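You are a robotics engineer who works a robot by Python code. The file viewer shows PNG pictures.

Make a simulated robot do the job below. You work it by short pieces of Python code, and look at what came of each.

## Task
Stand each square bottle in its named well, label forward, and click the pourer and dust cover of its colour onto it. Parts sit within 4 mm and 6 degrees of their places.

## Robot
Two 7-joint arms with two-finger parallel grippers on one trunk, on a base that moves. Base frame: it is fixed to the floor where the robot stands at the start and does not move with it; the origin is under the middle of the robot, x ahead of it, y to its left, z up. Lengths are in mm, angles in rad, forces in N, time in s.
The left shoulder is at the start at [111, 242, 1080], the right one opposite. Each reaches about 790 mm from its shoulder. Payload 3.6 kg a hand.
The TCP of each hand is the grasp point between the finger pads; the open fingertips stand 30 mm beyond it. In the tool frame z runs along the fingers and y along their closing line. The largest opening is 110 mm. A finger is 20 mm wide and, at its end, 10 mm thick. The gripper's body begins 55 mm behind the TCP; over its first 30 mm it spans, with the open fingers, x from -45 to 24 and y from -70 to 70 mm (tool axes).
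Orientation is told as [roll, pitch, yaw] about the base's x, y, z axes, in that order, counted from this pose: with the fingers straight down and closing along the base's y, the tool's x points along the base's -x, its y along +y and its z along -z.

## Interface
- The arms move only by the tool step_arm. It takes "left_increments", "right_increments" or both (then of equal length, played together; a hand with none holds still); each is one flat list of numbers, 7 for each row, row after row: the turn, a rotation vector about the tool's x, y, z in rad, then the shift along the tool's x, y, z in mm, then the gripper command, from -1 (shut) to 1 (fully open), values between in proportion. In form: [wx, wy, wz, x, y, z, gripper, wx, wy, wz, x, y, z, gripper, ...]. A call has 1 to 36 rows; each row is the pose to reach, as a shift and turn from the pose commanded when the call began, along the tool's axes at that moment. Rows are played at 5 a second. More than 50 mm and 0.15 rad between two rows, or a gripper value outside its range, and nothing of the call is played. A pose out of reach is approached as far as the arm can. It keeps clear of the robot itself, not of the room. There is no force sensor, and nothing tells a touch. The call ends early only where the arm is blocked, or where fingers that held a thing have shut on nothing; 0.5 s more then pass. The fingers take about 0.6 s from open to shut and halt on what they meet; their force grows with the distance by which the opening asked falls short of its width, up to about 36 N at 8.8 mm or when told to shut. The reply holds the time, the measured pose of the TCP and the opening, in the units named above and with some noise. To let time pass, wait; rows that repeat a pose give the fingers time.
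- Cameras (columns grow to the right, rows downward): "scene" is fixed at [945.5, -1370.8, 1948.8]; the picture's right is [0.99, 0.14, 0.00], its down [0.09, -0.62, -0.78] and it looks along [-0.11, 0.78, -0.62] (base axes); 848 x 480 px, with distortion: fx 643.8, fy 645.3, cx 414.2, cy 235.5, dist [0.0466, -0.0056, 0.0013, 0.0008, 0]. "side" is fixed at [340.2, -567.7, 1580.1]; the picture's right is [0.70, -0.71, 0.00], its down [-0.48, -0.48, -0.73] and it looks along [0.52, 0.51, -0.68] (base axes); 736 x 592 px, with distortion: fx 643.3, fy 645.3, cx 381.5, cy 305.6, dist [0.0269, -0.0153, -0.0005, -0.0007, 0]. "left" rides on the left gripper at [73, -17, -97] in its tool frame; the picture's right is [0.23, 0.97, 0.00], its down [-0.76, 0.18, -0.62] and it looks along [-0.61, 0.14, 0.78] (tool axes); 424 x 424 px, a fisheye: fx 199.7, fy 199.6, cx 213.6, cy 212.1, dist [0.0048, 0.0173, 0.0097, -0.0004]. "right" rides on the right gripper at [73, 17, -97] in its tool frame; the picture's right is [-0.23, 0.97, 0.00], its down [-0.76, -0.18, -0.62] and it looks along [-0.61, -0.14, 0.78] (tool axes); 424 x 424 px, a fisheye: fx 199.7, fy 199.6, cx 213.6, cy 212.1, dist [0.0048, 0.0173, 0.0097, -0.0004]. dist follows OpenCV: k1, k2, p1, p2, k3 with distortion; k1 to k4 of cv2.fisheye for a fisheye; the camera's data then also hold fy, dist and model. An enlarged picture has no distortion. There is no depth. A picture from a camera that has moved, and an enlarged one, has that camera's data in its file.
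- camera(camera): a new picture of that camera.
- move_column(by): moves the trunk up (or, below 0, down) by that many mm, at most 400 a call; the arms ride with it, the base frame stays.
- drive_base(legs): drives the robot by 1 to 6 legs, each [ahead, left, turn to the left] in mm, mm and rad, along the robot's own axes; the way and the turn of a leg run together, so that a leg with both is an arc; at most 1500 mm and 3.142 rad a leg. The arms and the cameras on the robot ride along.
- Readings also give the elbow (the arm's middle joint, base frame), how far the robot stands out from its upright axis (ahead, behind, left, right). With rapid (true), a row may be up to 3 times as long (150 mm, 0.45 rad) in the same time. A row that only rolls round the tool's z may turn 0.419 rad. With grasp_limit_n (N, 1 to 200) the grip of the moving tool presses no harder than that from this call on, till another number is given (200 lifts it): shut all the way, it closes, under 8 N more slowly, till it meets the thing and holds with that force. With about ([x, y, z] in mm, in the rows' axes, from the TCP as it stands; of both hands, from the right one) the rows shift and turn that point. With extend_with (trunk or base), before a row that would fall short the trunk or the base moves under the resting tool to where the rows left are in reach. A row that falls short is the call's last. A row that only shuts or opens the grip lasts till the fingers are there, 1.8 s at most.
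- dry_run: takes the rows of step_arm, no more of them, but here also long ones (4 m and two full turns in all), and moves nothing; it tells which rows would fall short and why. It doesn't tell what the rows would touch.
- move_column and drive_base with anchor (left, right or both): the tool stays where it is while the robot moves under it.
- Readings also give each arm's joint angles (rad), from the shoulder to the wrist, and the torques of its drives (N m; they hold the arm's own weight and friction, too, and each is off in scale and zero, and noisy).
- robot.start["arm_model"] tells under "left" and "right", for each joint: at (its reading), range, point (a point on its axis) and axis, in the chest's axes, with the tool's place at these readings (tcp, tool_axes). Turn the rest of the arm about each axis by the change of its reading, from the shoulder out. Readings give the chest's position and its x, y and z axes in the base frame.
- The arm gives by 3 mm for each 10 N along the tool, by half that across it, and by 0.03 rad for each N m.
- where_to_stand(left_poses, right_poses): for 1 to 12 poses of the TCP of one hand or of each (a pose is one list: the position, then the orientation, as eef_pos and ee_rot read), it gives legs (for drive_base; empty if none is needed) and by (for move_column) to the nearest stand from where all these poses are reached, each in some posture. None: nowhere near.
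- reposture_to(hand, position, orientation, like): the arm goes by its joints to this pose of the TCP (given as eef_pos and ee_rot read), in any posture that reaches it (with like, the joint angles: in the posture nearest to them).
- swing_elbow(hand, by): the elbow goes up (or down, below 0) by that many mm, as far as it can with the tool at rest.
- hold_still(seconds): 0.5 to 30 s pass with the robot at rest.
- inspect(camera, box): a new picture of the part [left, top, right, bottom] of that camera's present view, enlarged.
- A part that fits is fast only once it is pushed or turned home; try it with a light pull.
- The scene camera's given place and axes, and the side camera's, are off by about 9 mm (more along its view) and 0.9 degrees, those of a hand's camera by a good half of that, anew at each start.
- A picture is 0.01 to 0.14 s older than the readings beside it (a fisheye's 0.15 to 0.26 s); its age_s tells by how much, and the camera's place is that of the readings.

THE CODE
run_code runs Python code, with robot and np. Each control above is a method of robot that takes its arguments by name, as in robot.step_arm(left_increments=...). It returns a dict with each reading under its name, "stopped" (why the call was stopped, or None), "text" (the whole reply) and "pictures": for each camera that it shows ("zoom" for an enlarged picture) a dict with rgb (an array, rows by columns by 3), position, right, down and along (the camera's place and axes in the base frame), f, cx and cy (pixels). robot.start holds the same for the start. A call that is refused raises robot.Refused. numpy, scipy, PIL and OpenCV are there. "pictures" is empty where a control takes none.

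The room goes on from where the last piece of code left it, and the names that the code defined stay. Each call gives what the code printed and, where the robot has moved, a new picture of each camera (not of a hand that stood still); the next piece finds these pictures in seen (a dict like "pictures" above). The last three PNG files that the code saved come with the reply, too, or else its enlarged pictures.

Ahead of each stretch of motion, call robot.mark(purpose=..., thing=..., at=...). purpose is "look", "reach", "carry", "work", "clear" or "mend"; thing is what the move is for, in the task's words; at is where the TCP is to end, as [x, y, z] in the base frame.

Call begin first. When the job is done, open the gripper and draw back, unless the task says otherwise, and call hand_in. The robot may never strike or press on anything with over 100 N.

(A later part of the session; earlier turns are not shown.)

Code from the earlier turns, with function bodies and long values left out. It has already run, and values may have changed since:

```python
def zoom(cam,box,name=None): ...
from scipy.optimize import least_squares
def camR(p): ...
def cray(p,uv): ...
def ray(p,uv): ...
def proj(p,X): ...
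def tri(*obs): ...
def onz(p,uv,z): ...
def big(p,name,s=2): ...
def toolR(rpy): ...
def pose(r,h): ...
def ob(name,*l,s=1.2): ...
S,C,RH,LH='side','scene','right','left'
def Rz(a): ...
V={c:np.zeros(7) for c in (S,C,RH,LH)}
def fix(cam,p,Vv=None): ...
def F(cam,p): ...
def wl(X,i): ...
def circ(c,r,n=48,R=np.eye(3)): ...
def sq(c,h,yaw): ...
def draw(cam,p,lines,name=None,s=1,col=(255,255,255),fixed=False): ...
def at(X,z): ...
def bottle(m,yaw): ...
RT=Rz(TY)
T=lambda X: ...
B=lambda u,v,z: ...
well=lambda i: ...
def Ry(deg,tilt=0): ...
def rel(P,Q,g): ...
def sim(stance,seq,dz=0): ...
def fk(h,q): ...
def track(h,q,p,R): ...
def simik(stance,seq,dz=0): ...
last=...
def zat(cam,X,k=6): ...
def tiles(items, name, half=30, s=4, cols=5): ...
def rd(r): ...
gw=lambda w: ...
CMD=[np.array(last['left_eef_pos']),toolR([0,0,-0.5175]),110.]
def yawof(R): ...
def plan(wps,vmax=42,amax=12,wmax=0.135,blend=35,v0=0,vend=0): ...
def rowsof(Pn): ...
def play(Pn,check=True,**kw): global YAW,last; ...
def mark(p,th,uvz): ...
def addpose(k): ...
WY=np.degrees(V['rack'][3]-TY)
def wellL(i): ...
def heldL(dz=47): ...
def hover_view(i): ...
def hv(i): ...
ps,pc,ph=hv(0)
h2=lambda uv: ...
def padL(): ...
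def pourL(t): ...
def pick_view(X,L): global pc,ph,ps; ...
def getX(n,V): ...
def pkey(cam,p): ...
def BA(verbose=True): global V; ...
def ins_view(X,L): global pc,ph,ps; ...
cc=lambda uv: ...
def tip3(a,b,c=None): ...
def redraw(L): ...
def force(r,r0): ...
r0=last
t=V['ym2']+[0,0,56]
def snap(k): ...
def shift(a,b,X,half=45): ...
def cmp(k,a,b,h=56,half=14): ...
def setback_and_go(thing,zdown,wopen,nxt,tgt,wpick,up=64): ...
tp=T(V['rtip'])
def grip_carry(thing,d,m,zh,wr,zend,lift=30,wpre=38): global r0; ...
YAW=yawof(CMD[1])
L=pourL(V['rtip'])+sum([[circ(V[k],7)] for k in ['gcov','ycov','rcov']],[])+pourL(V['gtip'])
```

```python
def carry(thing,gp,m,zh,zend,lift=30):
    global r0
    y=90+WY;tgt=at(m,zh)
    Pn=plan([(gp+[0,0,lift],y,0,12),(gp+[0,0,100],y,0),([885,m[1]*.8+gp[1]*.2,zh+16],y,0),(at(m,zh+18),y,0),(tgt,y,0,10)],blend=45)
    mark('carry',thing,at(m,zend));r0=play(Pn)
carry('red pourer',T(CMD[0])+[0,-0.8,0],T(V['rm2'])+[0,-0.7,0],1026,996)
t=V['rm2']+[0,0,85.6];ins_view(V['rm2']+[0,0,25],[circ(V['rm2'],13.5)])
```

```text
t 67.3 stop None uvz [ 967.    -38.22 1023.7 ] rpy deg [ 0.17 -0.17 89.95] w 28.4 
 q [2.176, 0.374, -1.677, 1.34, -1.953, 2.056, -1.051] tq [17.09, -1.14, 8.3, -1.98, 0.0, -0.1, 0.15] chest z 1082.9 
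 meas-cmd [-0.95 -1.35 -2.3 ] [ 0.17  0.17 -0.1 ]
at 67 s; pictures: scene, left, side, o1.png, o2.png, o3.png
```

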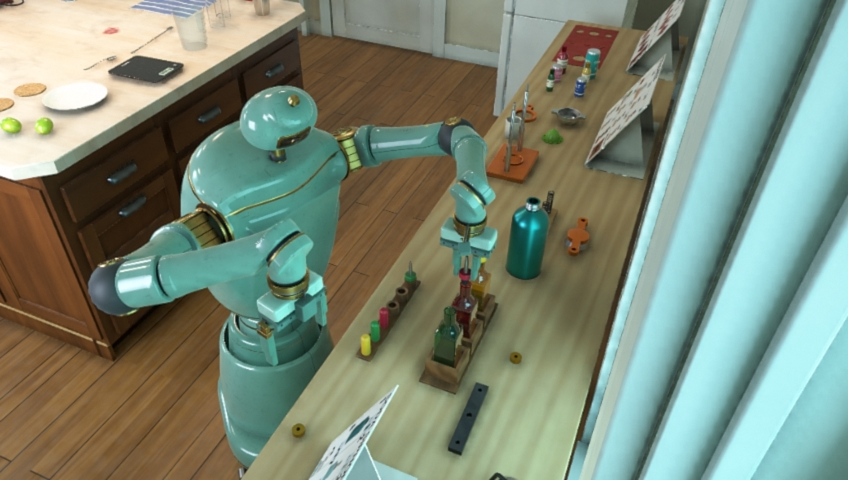

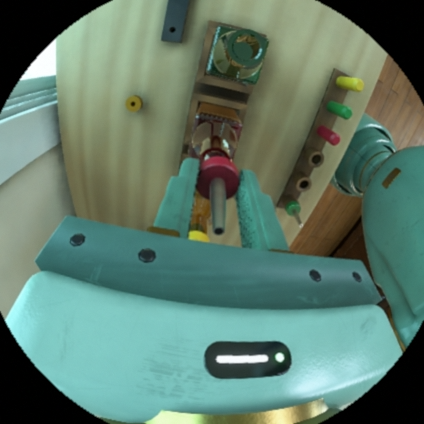

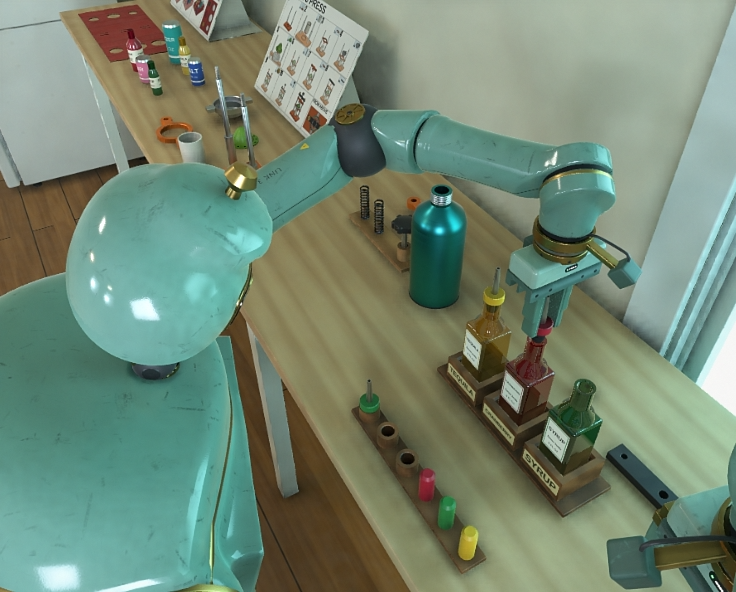

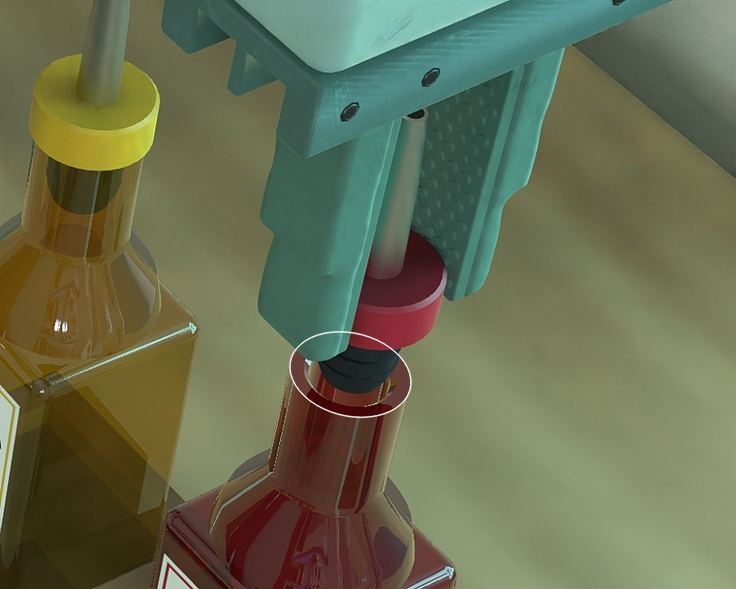

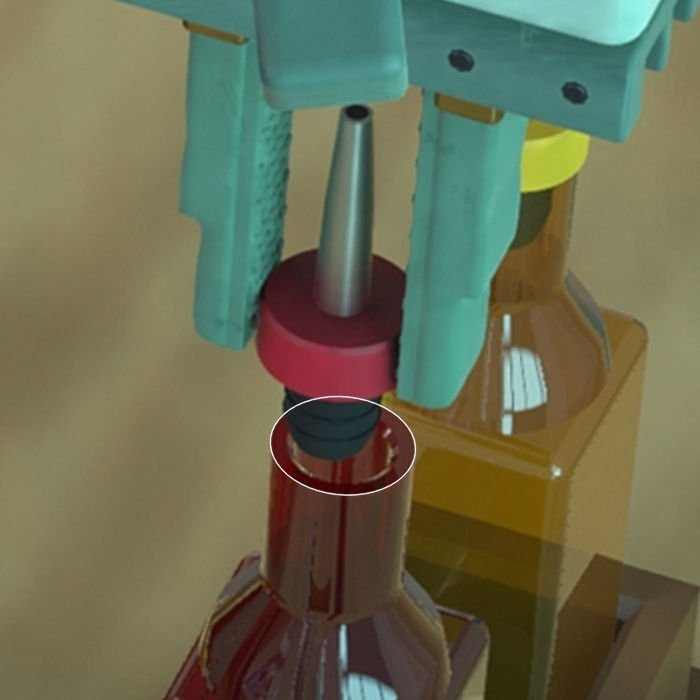

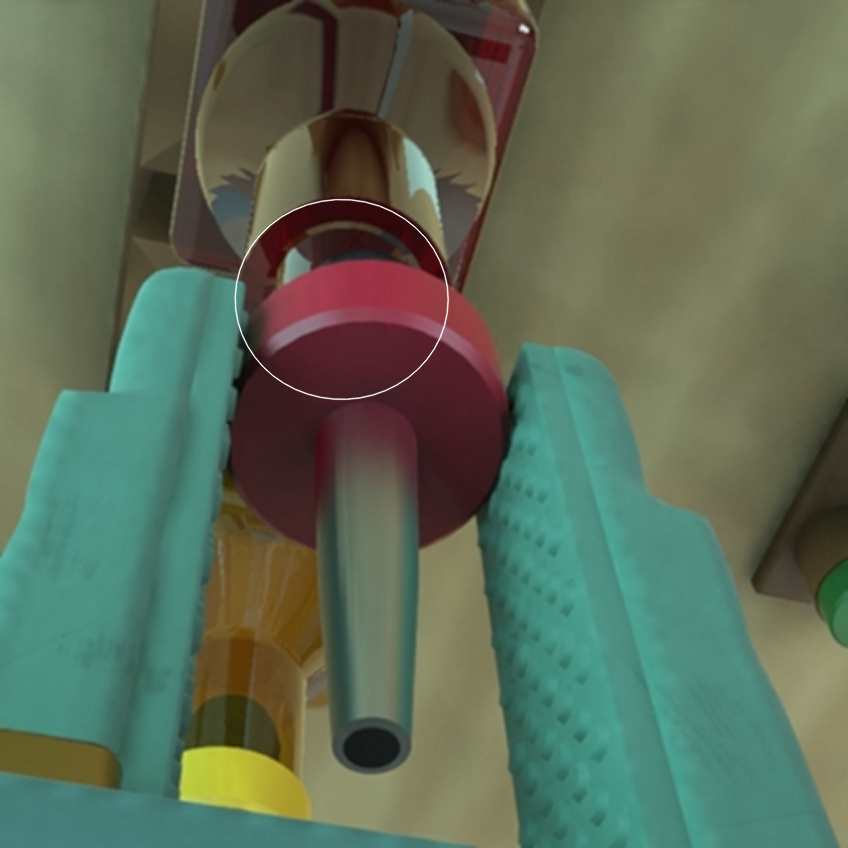

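```python
t=tip3((415,114),(358,113),(371,746));print(T(V['rm2']),T(t-V['rm2']))
redraw(pourL(t)+[circ(t-[0,0,78],7),circ(V['rm2'],13.5),circ(t-[0,0,44],5)])
```

```text
2cam [ 966.34  -38.16 1047.65] [0.27 0.27]
3cam [ 966.08  -38.36 1047.9 ] [0.26 0.43 0.35]
[967.95 -36.17 966.13] [-1.61 -1.99 81.52]
at 67 s; pictures: o1.png, o2.png, o3.png
```

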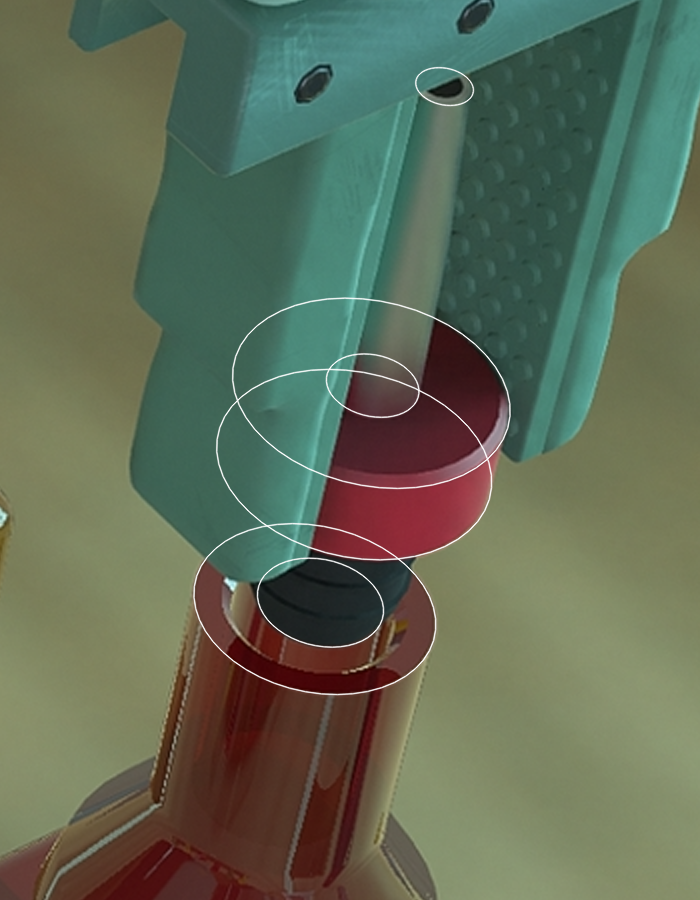

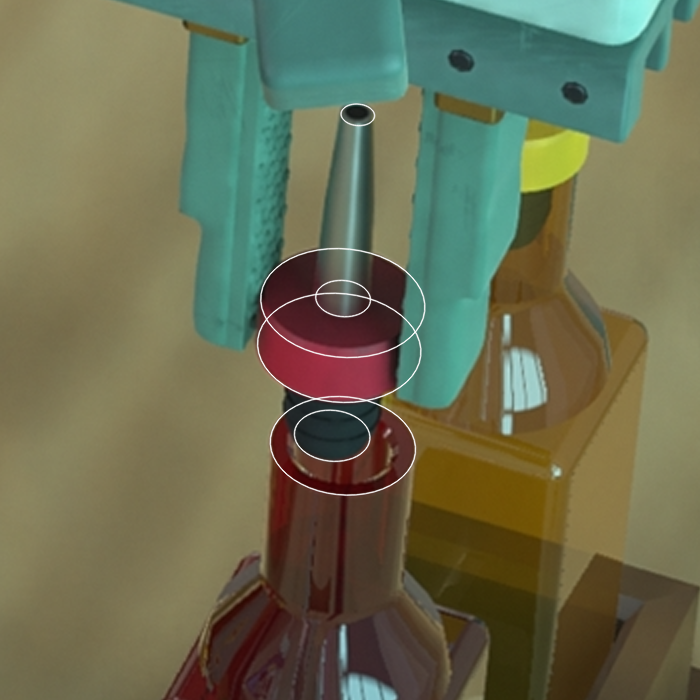

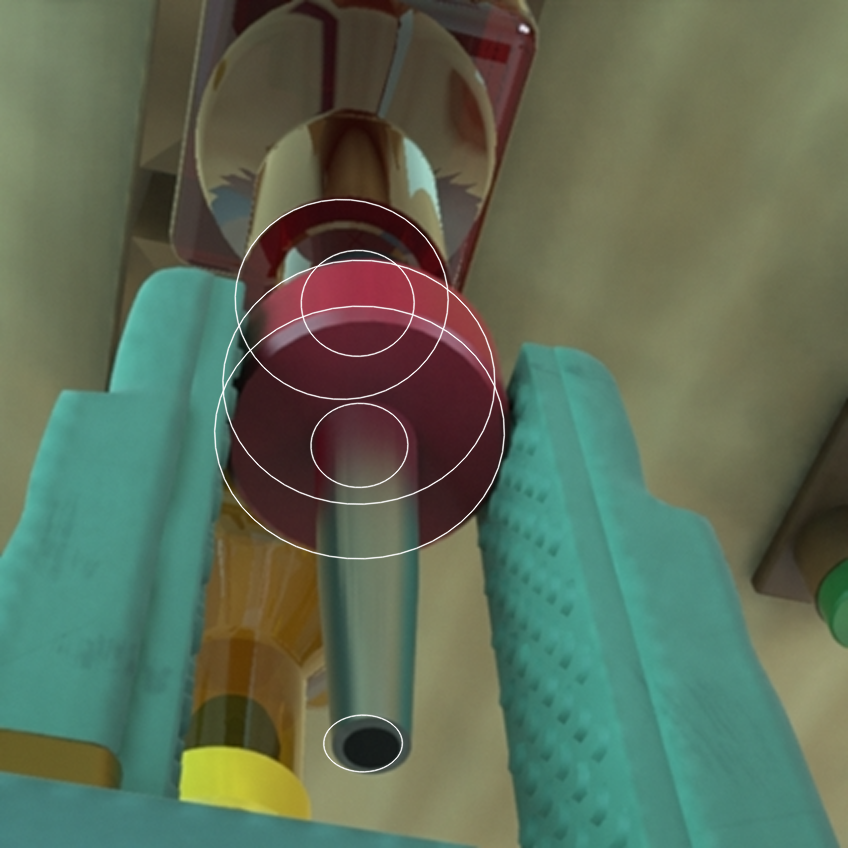

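```python
CMD[0]=CMD[0]+RT@[-1.5,-1.4,-2.8]
def press(thing,k,t,h=56,over=5.5,first=2):
    global zseat
    d=T(t-V[k+'m2']);c=T(CMD[0])-[d[0],d[1],0];y=YAW;zseat=c[2]-(d[2]-h);tgt=at(c,zseat-over)
    mark('work',thing,tgt)
    play(plan([(c+[0,0,-first],y,0,3),(at(c,zseat+1.5),y,0,7),(tgt,y,0,3)],amax=5));print(force(last,r0))
def pull(thing,k,h=56,half=14,up=4.5):
    s0=snap(k);c=at(T(CMD[0]),zseat+up)
    mark('work',thing,c);play(plan([(c,YAW,0,4)],amax=5));print(force(last,r0))
    return cmp(k,s0,snap(k),h,half)
press('red pourer','r',t)
ins_view(V['rm2']+[0,0,15],pourL(V['rm2']+[0,0,56]))
```

```text
t 69.2 stop None uvz [966.13 -34.72 999.3 ] rpy deg [-0.4  -0.11 90.06] w 28.4 
 q [2.126, 0.394, -1.676, 1.384, -1.972, 2.0, -1.002] tq [9.99, -2.1, 4.53, 0.07, 0.58, 0.26, 0.11] chest z 1084.4 
 meas-cmd [-1.92  1.55  7.12] [ 0.12 -0.4   0.01]
[ 3.38 -0.35 14.15]
at 69 s; pictures: scene, left, side, o1.png, o2.png, o3.png
```

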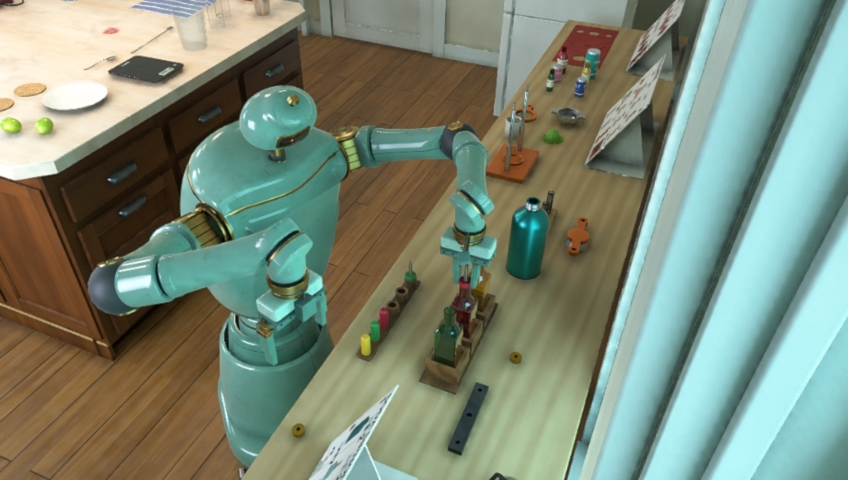

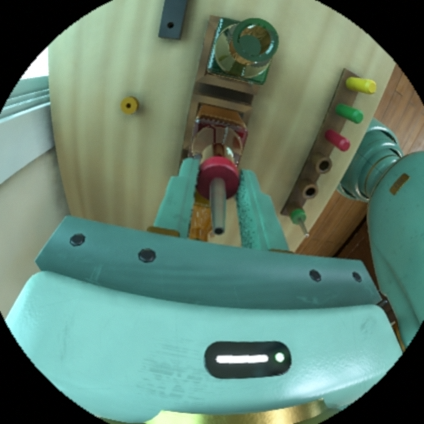

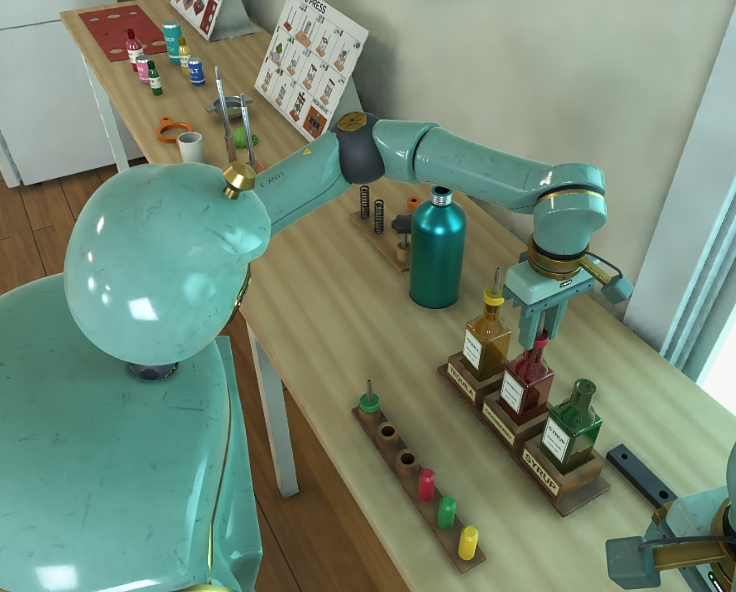

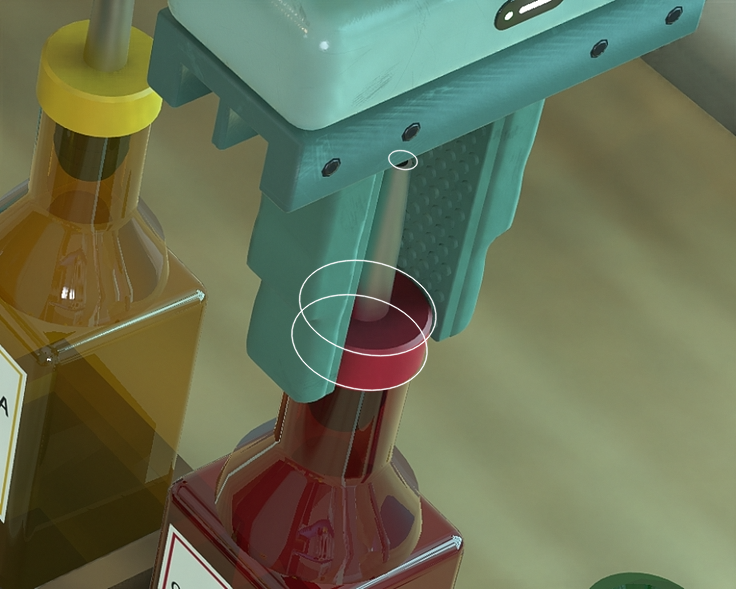

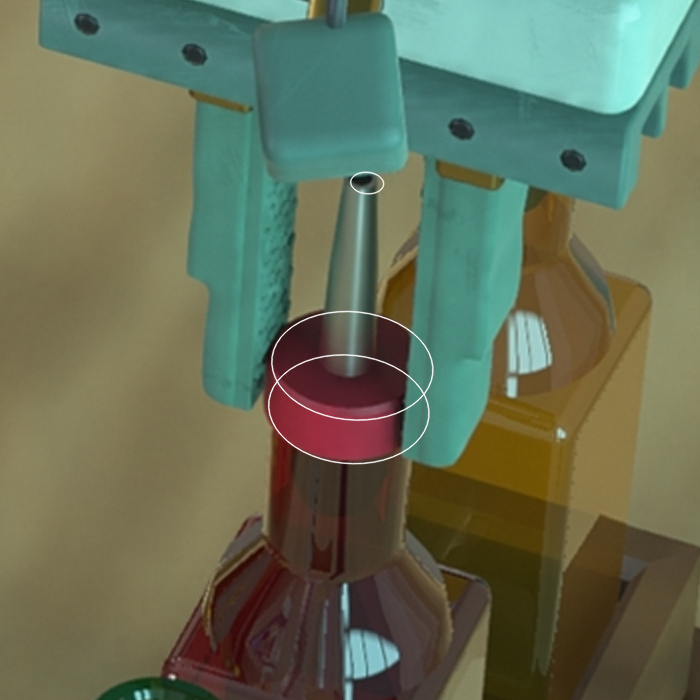

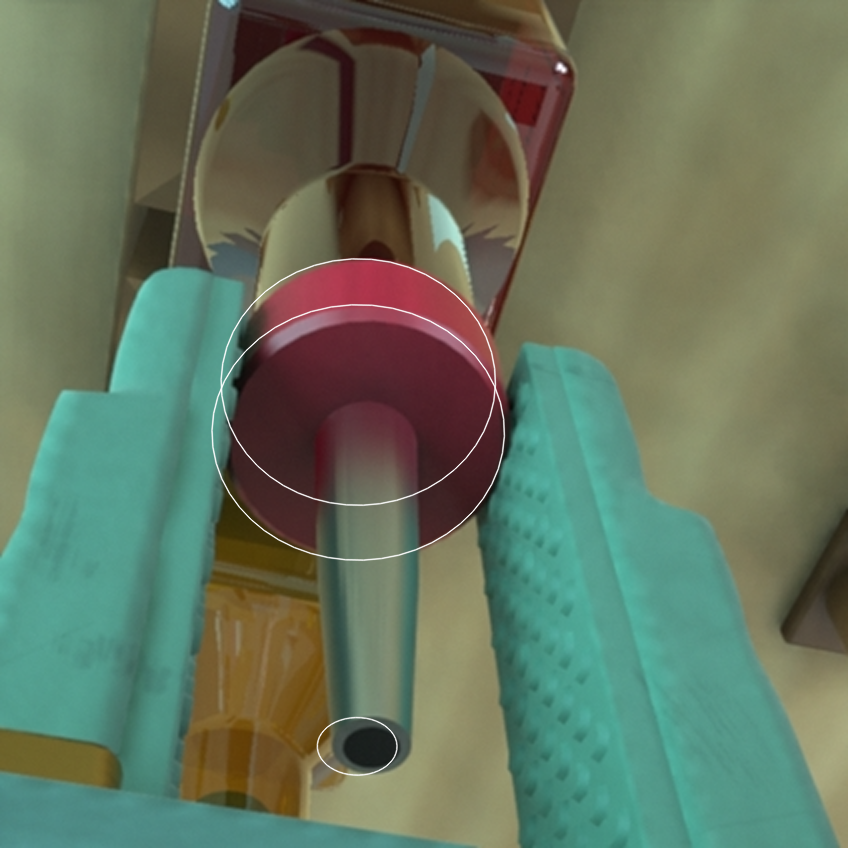

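```python
a,b=pull('red pourer','r',h=6,half=40,up=4)
```

```text
t 70.3 stop None uvz [ 967.04  -36.13 1001.2 ] rpy deg [ 0.11 -0.17 90.01] w 28.4 
 q [2.135, 0.393, -1.677, 1.377, -1.963, 2.009, -1.012] tq [17.88, -1.19, 9.1, -2.08, 0.01, -0.15, 0.19] chest z 1084.2 
 meas-cmd [-1.01  0.15 -0.48] [ 0.17  0.11 -0.05]
[-0.04  0.53 -1.87]
bottle (array([-2, -7]), 2.33, 0.91) part (array([ 1, -8]), 2.48, 0.99)
at 70 s; pictures: scene, side, cmp.png
```

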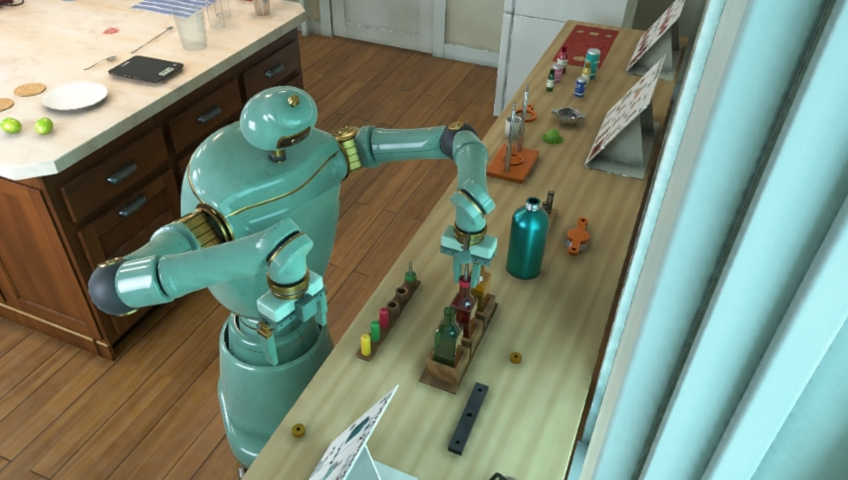

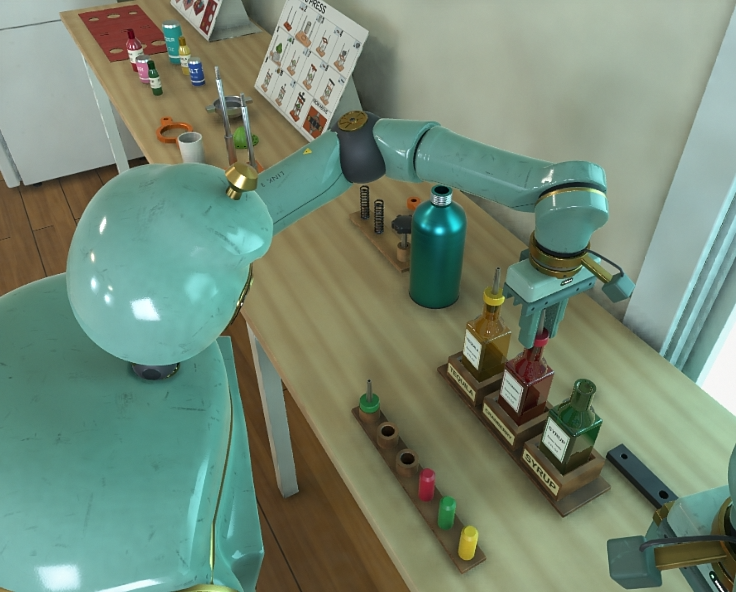

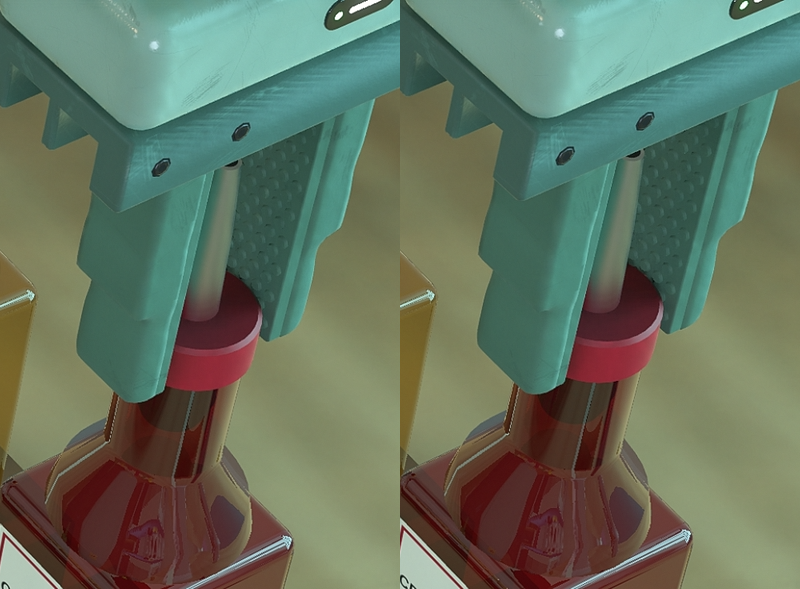

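```python
tp=T(V['gtip'])
setback_and_go('red pourer',zseat-0.3,50,'green pourer',at(tp,843),50)
pick_view(at(V['gtip'],825),pourL(V['gtip']))
```

```text
t 71.1 stop None uvz [965.38 -35.76 998.1 ] rpy deg [ 0.06 -0.29 90.12] w 28.4 
 q [2.129, 0.393, -1.679, 1.381, -1.967, 2.005, -1.005] tq [16.27, -1.45, 8.27, -1.49, 0.16, -0.25, 0.15] chest z 1084.4 
 meas-cmd [-2.67  0.52  0.72] [0.29 0.06 0.07]
t 71.6 stop None uvz [967.67 -35.02 998.7 ] rpy deg [ 0.11 -0.29 90.12] w 50.5 
 q [2.128, 0.394, -1.679, 1.382, -1.967, 2.005, -1.007] tq [16.56, -1.48, 8.57, -1.77, 0.04, -0.14, 0.13] chest z 1084.3 
 meas-cmd [-0.39  1.25  1.32] [0.29 0.12 0.07]
t 75.7 stop None uvz [776.71  89.   844.2 ] rpy deg [ 0.17  0.   90.01] w 50.5 
 q [1.787, 0.918, -1.705, 2.433, -2.271, 1.785, -0.358] tq [10.02, -1.13, 7.26, 0.78, -0.05, -0.21, 0.19] chest z 1081.7 
 meas-cmd [-0.85 -0.11  1.2 ] [-0.    0.17 -0.05]
[ 804.55  375.92 1065.9 ]
at 76 s; pictures: scene, left, side, o1.png, o2.png, o3.png
```

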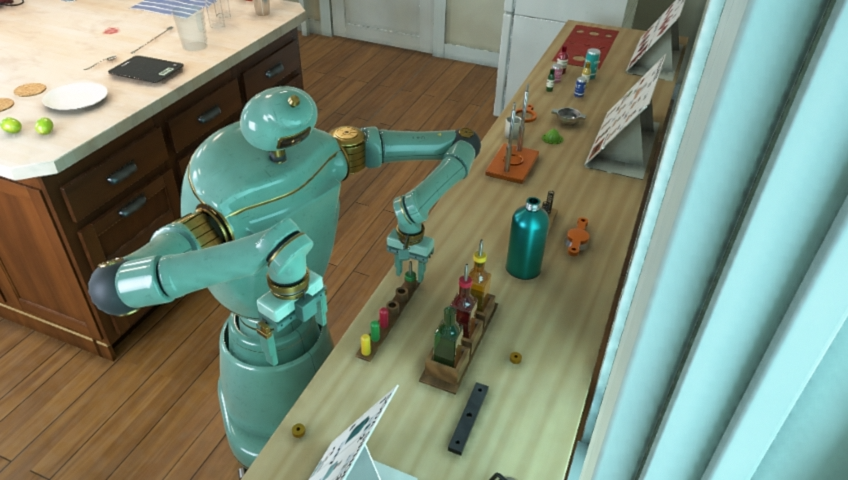

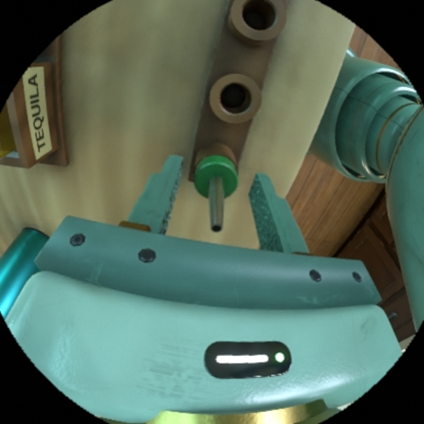

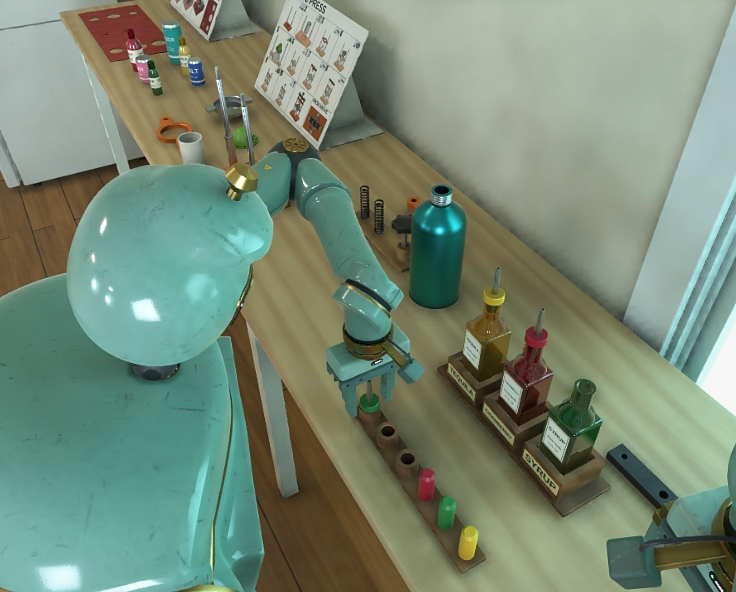

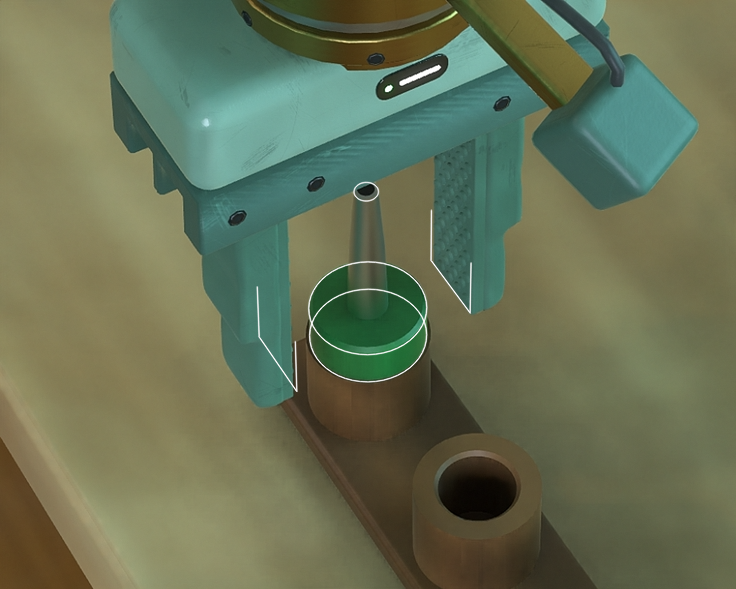

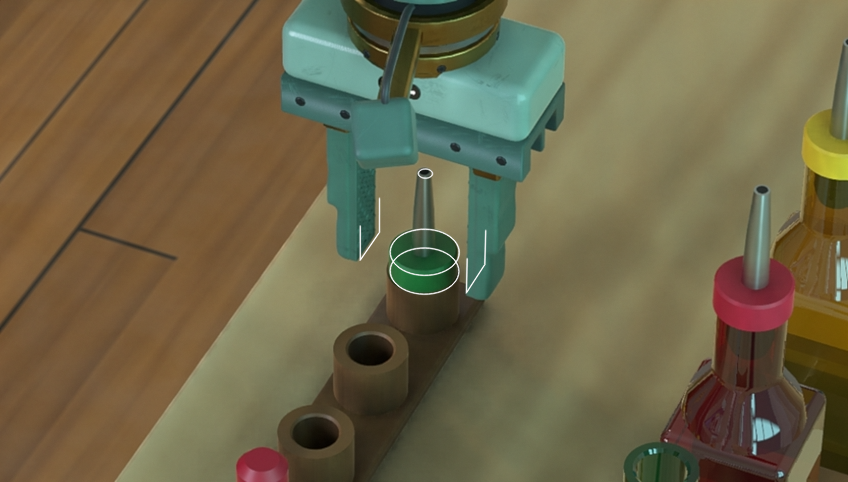

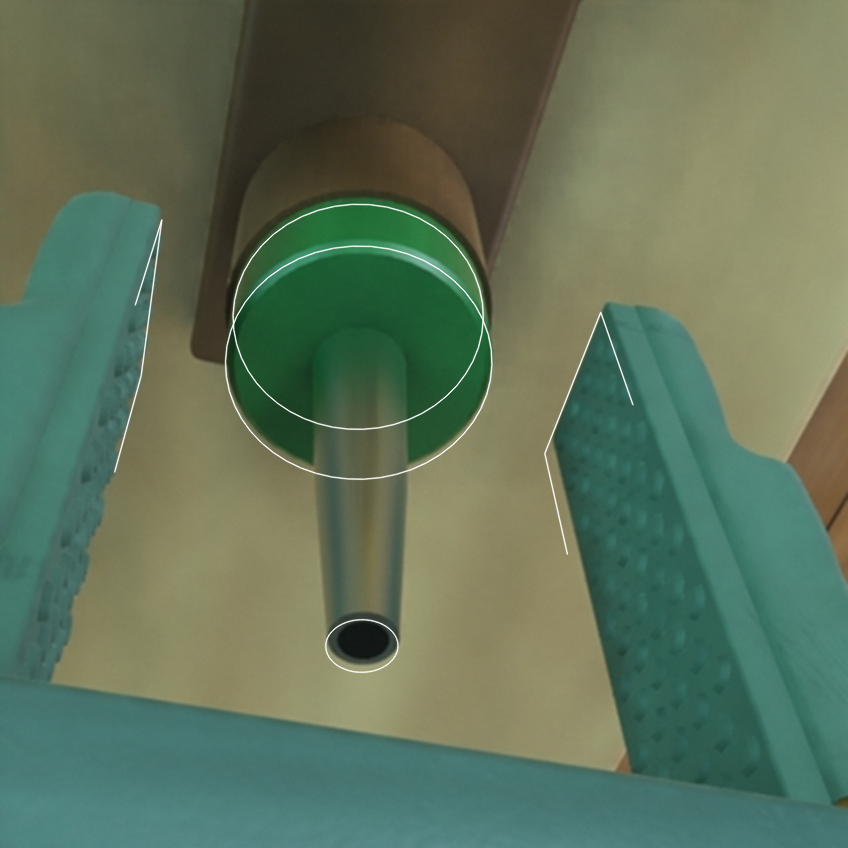

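```python
def grip(thing,d,wr,wpre=38):
    gp=T(CMD[0])+d;y=YAW
    mark('reach',thing,gp);play(np.array([np.r_[gp,y,wpre],np.r_[gp,y,0]]))
    assert wr[0]<last['left_gripper_width']<wr[1]
    return gp
gp=grip('green pourer',[1.2,-0.2,-0.9],(26,30))
carry('green pourer',gp,T(V['gm2']),1028,997)
ins_view(V['gm2']+[0,0,25],[circ(V['gm2'],13.5)])
```

```text
t 76.3 stop None uvz [777.73  89.08 843.6 ] rpy deg [ 0.29  0.   90.01] w 28.5 
 q [1.785, 0.92, -1.707, 2.428, -2.269, 1.784, -0.363] tq [10.63, -0.44, 7.36, 0.72, -0.05, -0.14, 0.18] chest z 1081.7 
 meas-cmd [-1.03  0.16  1.5 ] [-0.    0.29 -0.05]
t 80.0 stop None uvz [ 964.47 -130.77 1029.9 ] rpy deg [ 0.17  0.   90.01] w 28.5 
 q [2.173, 0.061, -1.695, 0.984, -1.925, 2.068, -1.103] tq [17.29, 1.16, 7.47, -1.61, 0.0, -0.21, 0.19] chest z 1081.6 
 meas-cmd [-2.22 -0.88  1.9 ] [-0.    0.17 -0.05]
at 80 s; pictures: scene, left, side, o1.png, o2.png, o3.png
```

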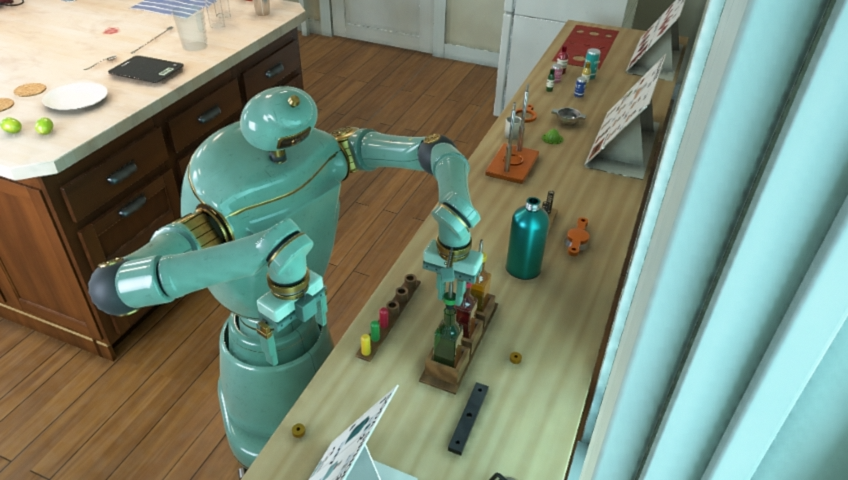

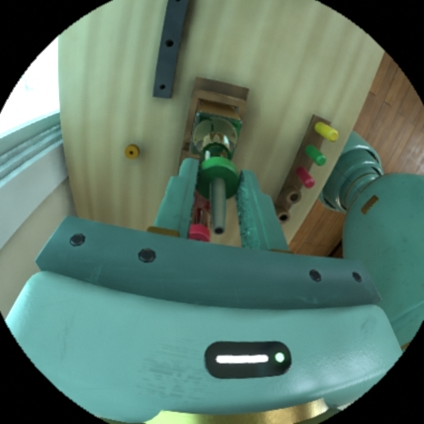

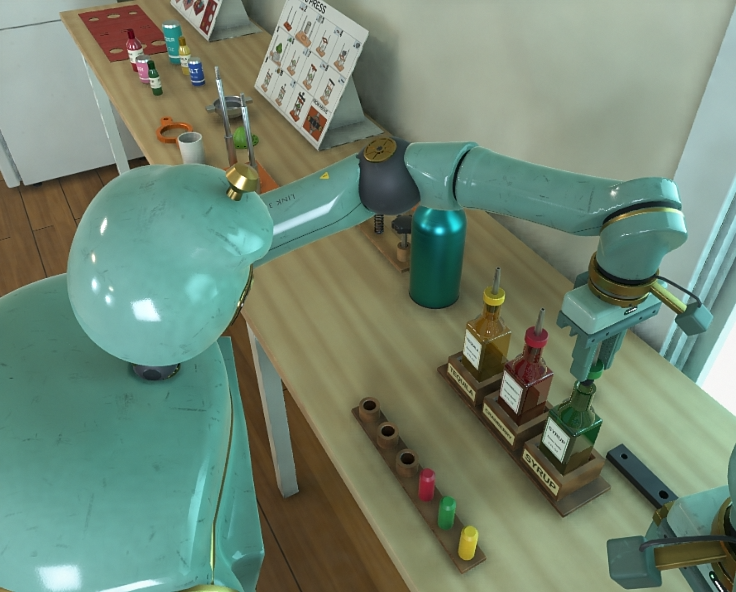

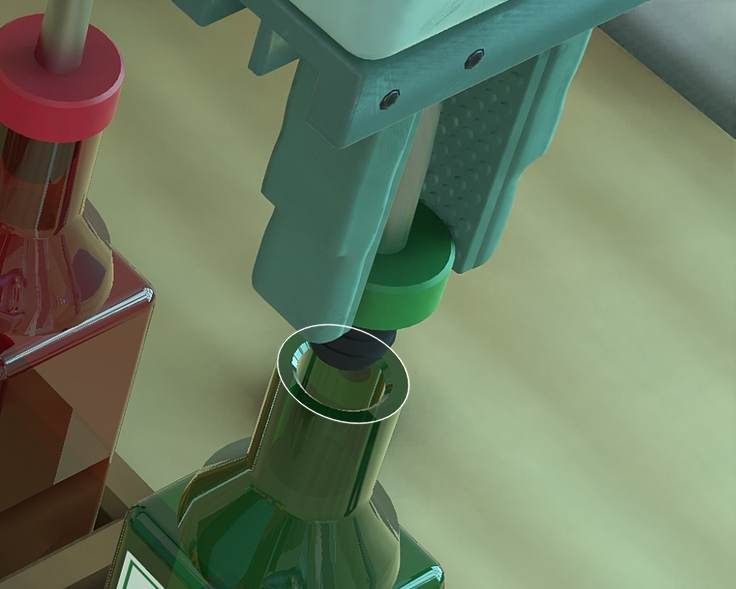

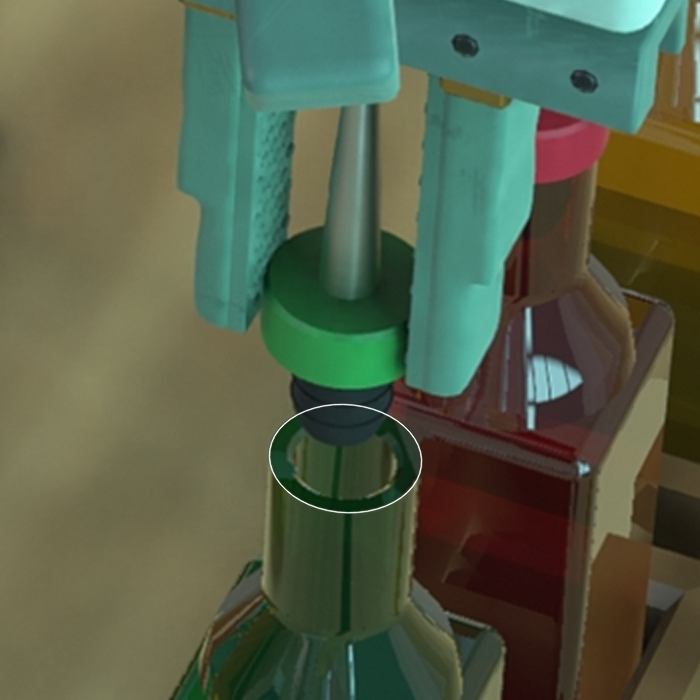

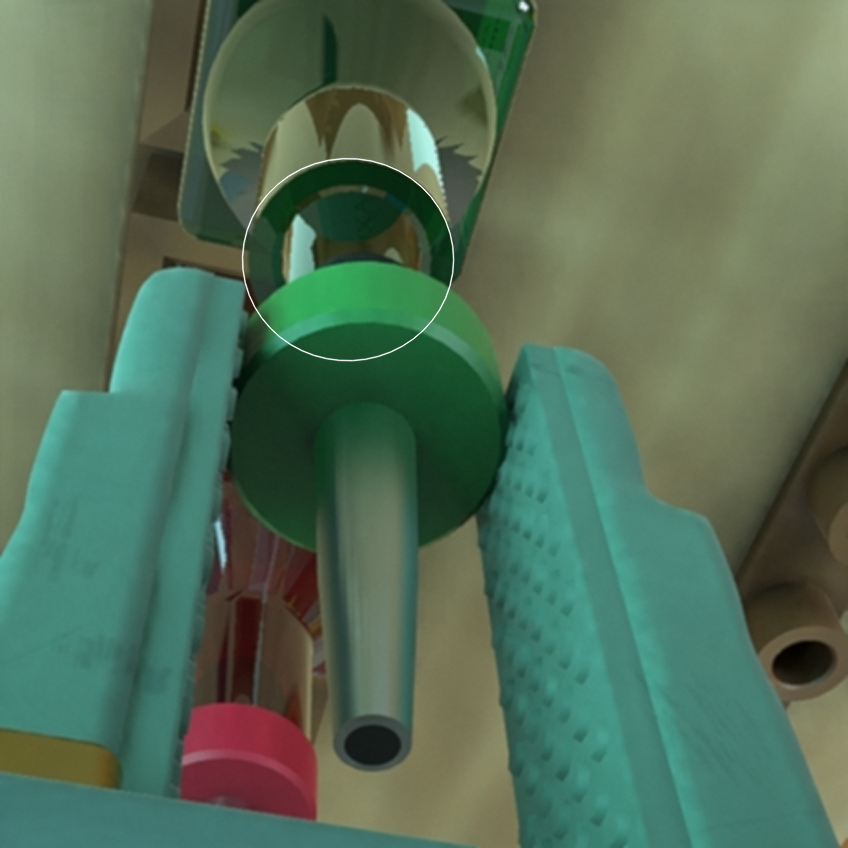

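```python
def fitc(E,t0):
    def res(t):
        r=[]
        for cam,uv,dz,rad in E:
            p,uv={S:(ps,uv),C:(pc,cc(uv)),LH:(ph,h2(uv))}[cam]
            X=onz(F(cam,p),uv,t[2]+dz);r.append(np.linalg.norm((X-t)[:2])-rad)
        return r
    s=least_squares(res,t0);print(T(s.x),np.round(s.fun,2));return s.x
t=fitc([(S,(385,330),-56,15),(S,(415,325),-56,15),(S,(436,308),-56,15),(S,(455,250),-45,15),(S,(350,370),-78,7),(C,(350,388),-56,15),(C,(290,374),-56,15),(C,(262,335),-56,15),(C,(343,446),-78,7)],V['gm2']+[0,0,87])
print(T(t-V['gm2']))
redraw(pourL(t)+[circ(t-[0,0,78],7),circ(V['gm2'],13.5),circ(t-[0,0,44],5)])
```

```text
[ 965.32 -128.95 1052.76] [-0.31 -0.13 -0.14  0.02 -0.38 -0.01  0.68  0.18  0.12]
[-1.37  0.94 86.59]
at 80 s; pictures: o1.png, o2.png, o3.png
```

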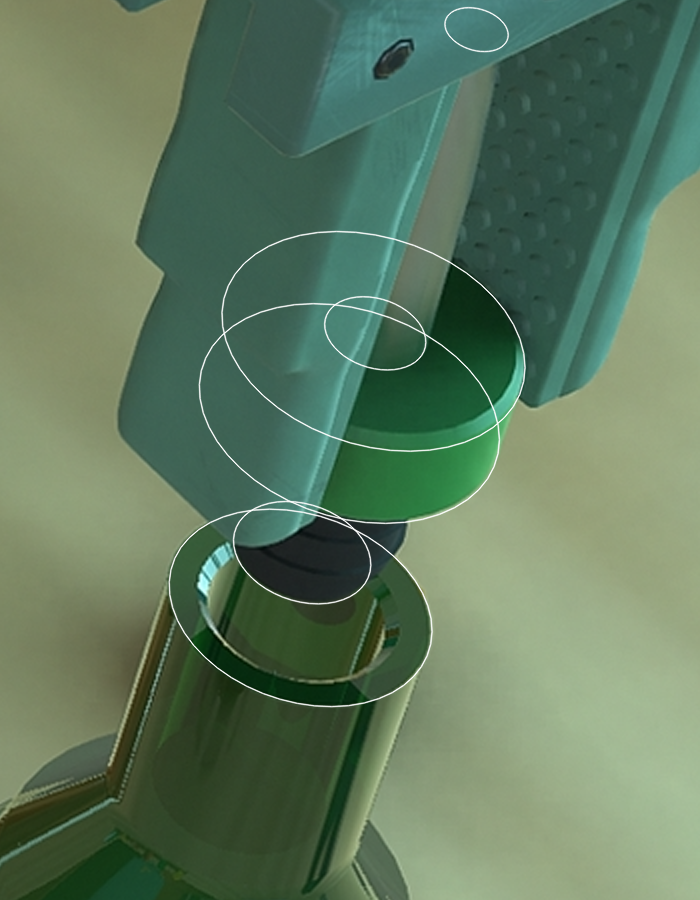

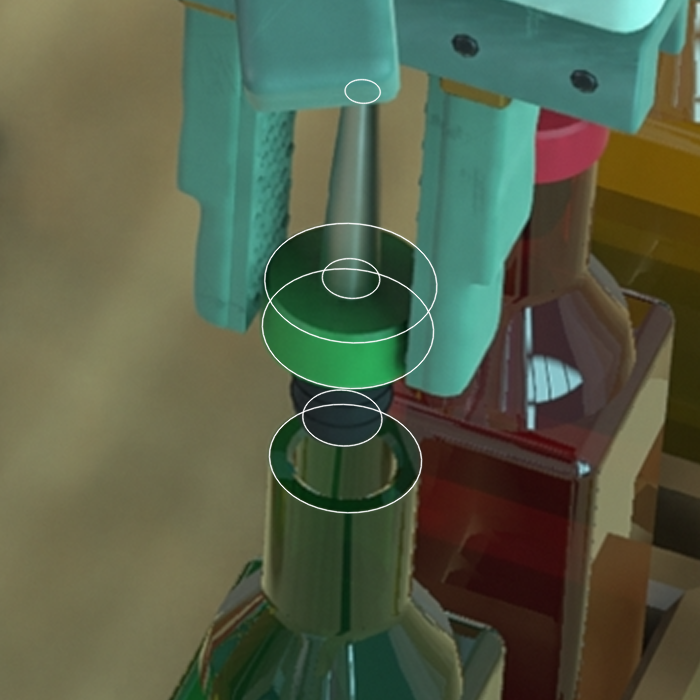

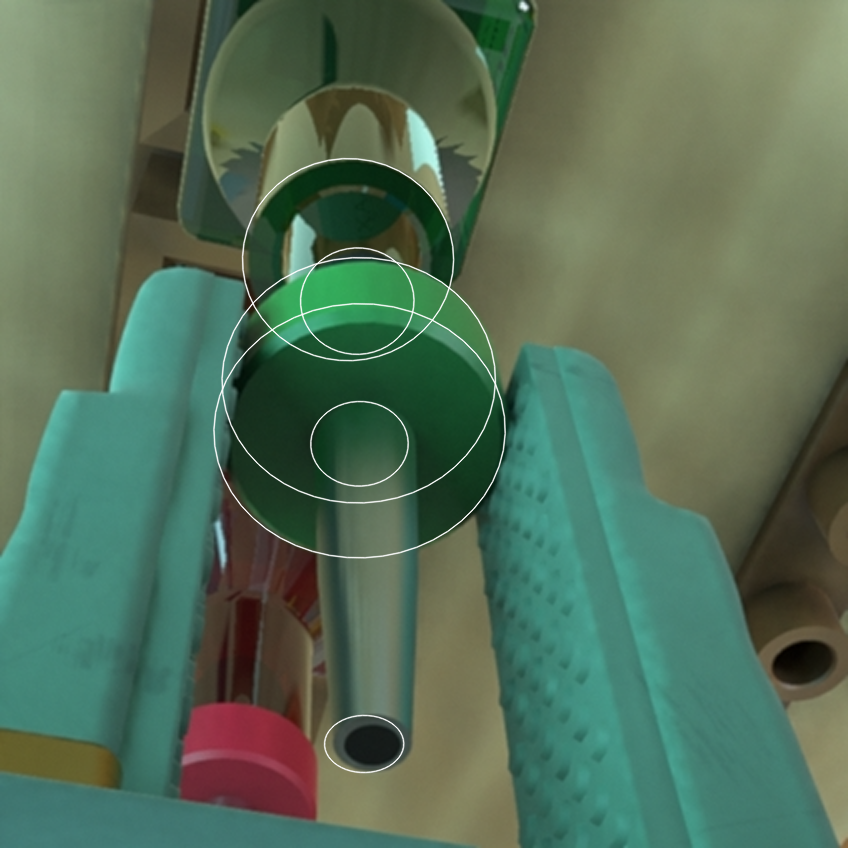

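```python
press('green pourer','g',t+RT@[0,-0.3,0.3],first=3)
ins_view(V['gm2']+[0,0,15],pourL(V['gm2']+[0,0,56]))
if T(last['left_eef_pos'])[2]<1001.5: a,b=pull('green pourer','g',h=6,half=40,up=4.5)
```

```text
t 82.0 stop None uvz [ 967.07 -130.77  999.7 ] rpy deg [ 0.11  0.   90.01] w 28.5 
 q [2.114, 0.075, -1.693, 1.025, -1.939, 2.004, -1.047] tq [10.04, -0.6, 4.23, -0.35, 0.18, -0.14, 0.19] chest z 1082.7 
 meas-cmd [-1.   -0.24  8.09] [-0.    0.11 -0.05]
[ 0.41  1.71 14.65]
t 83.2 stop None uvz [ 966.79 -130.54 1001.3 ] rpy deg [ 0.17  0.   90.01] w 28.5 
 q [2.121, 0.075, -1.693, 1.023, -1.936, 2.011, -1.051] tq [19.0, 0.06, 8.0, -2.13, 0.12, -0.07, 0.13] chest z 1082.3 
 meas-cmd [-1.27 -0.   -0.31] [-0.    0.17 -0.05]
[-0.22  2.34 -2.78]
bottle (array([ 1, -4]), 1.47, 0.98) part (array([ 2, -4]), 1.34, 0.99)
at 83 s; pictures: scene, left, side, o2.png, o3.png, cmp.png
```

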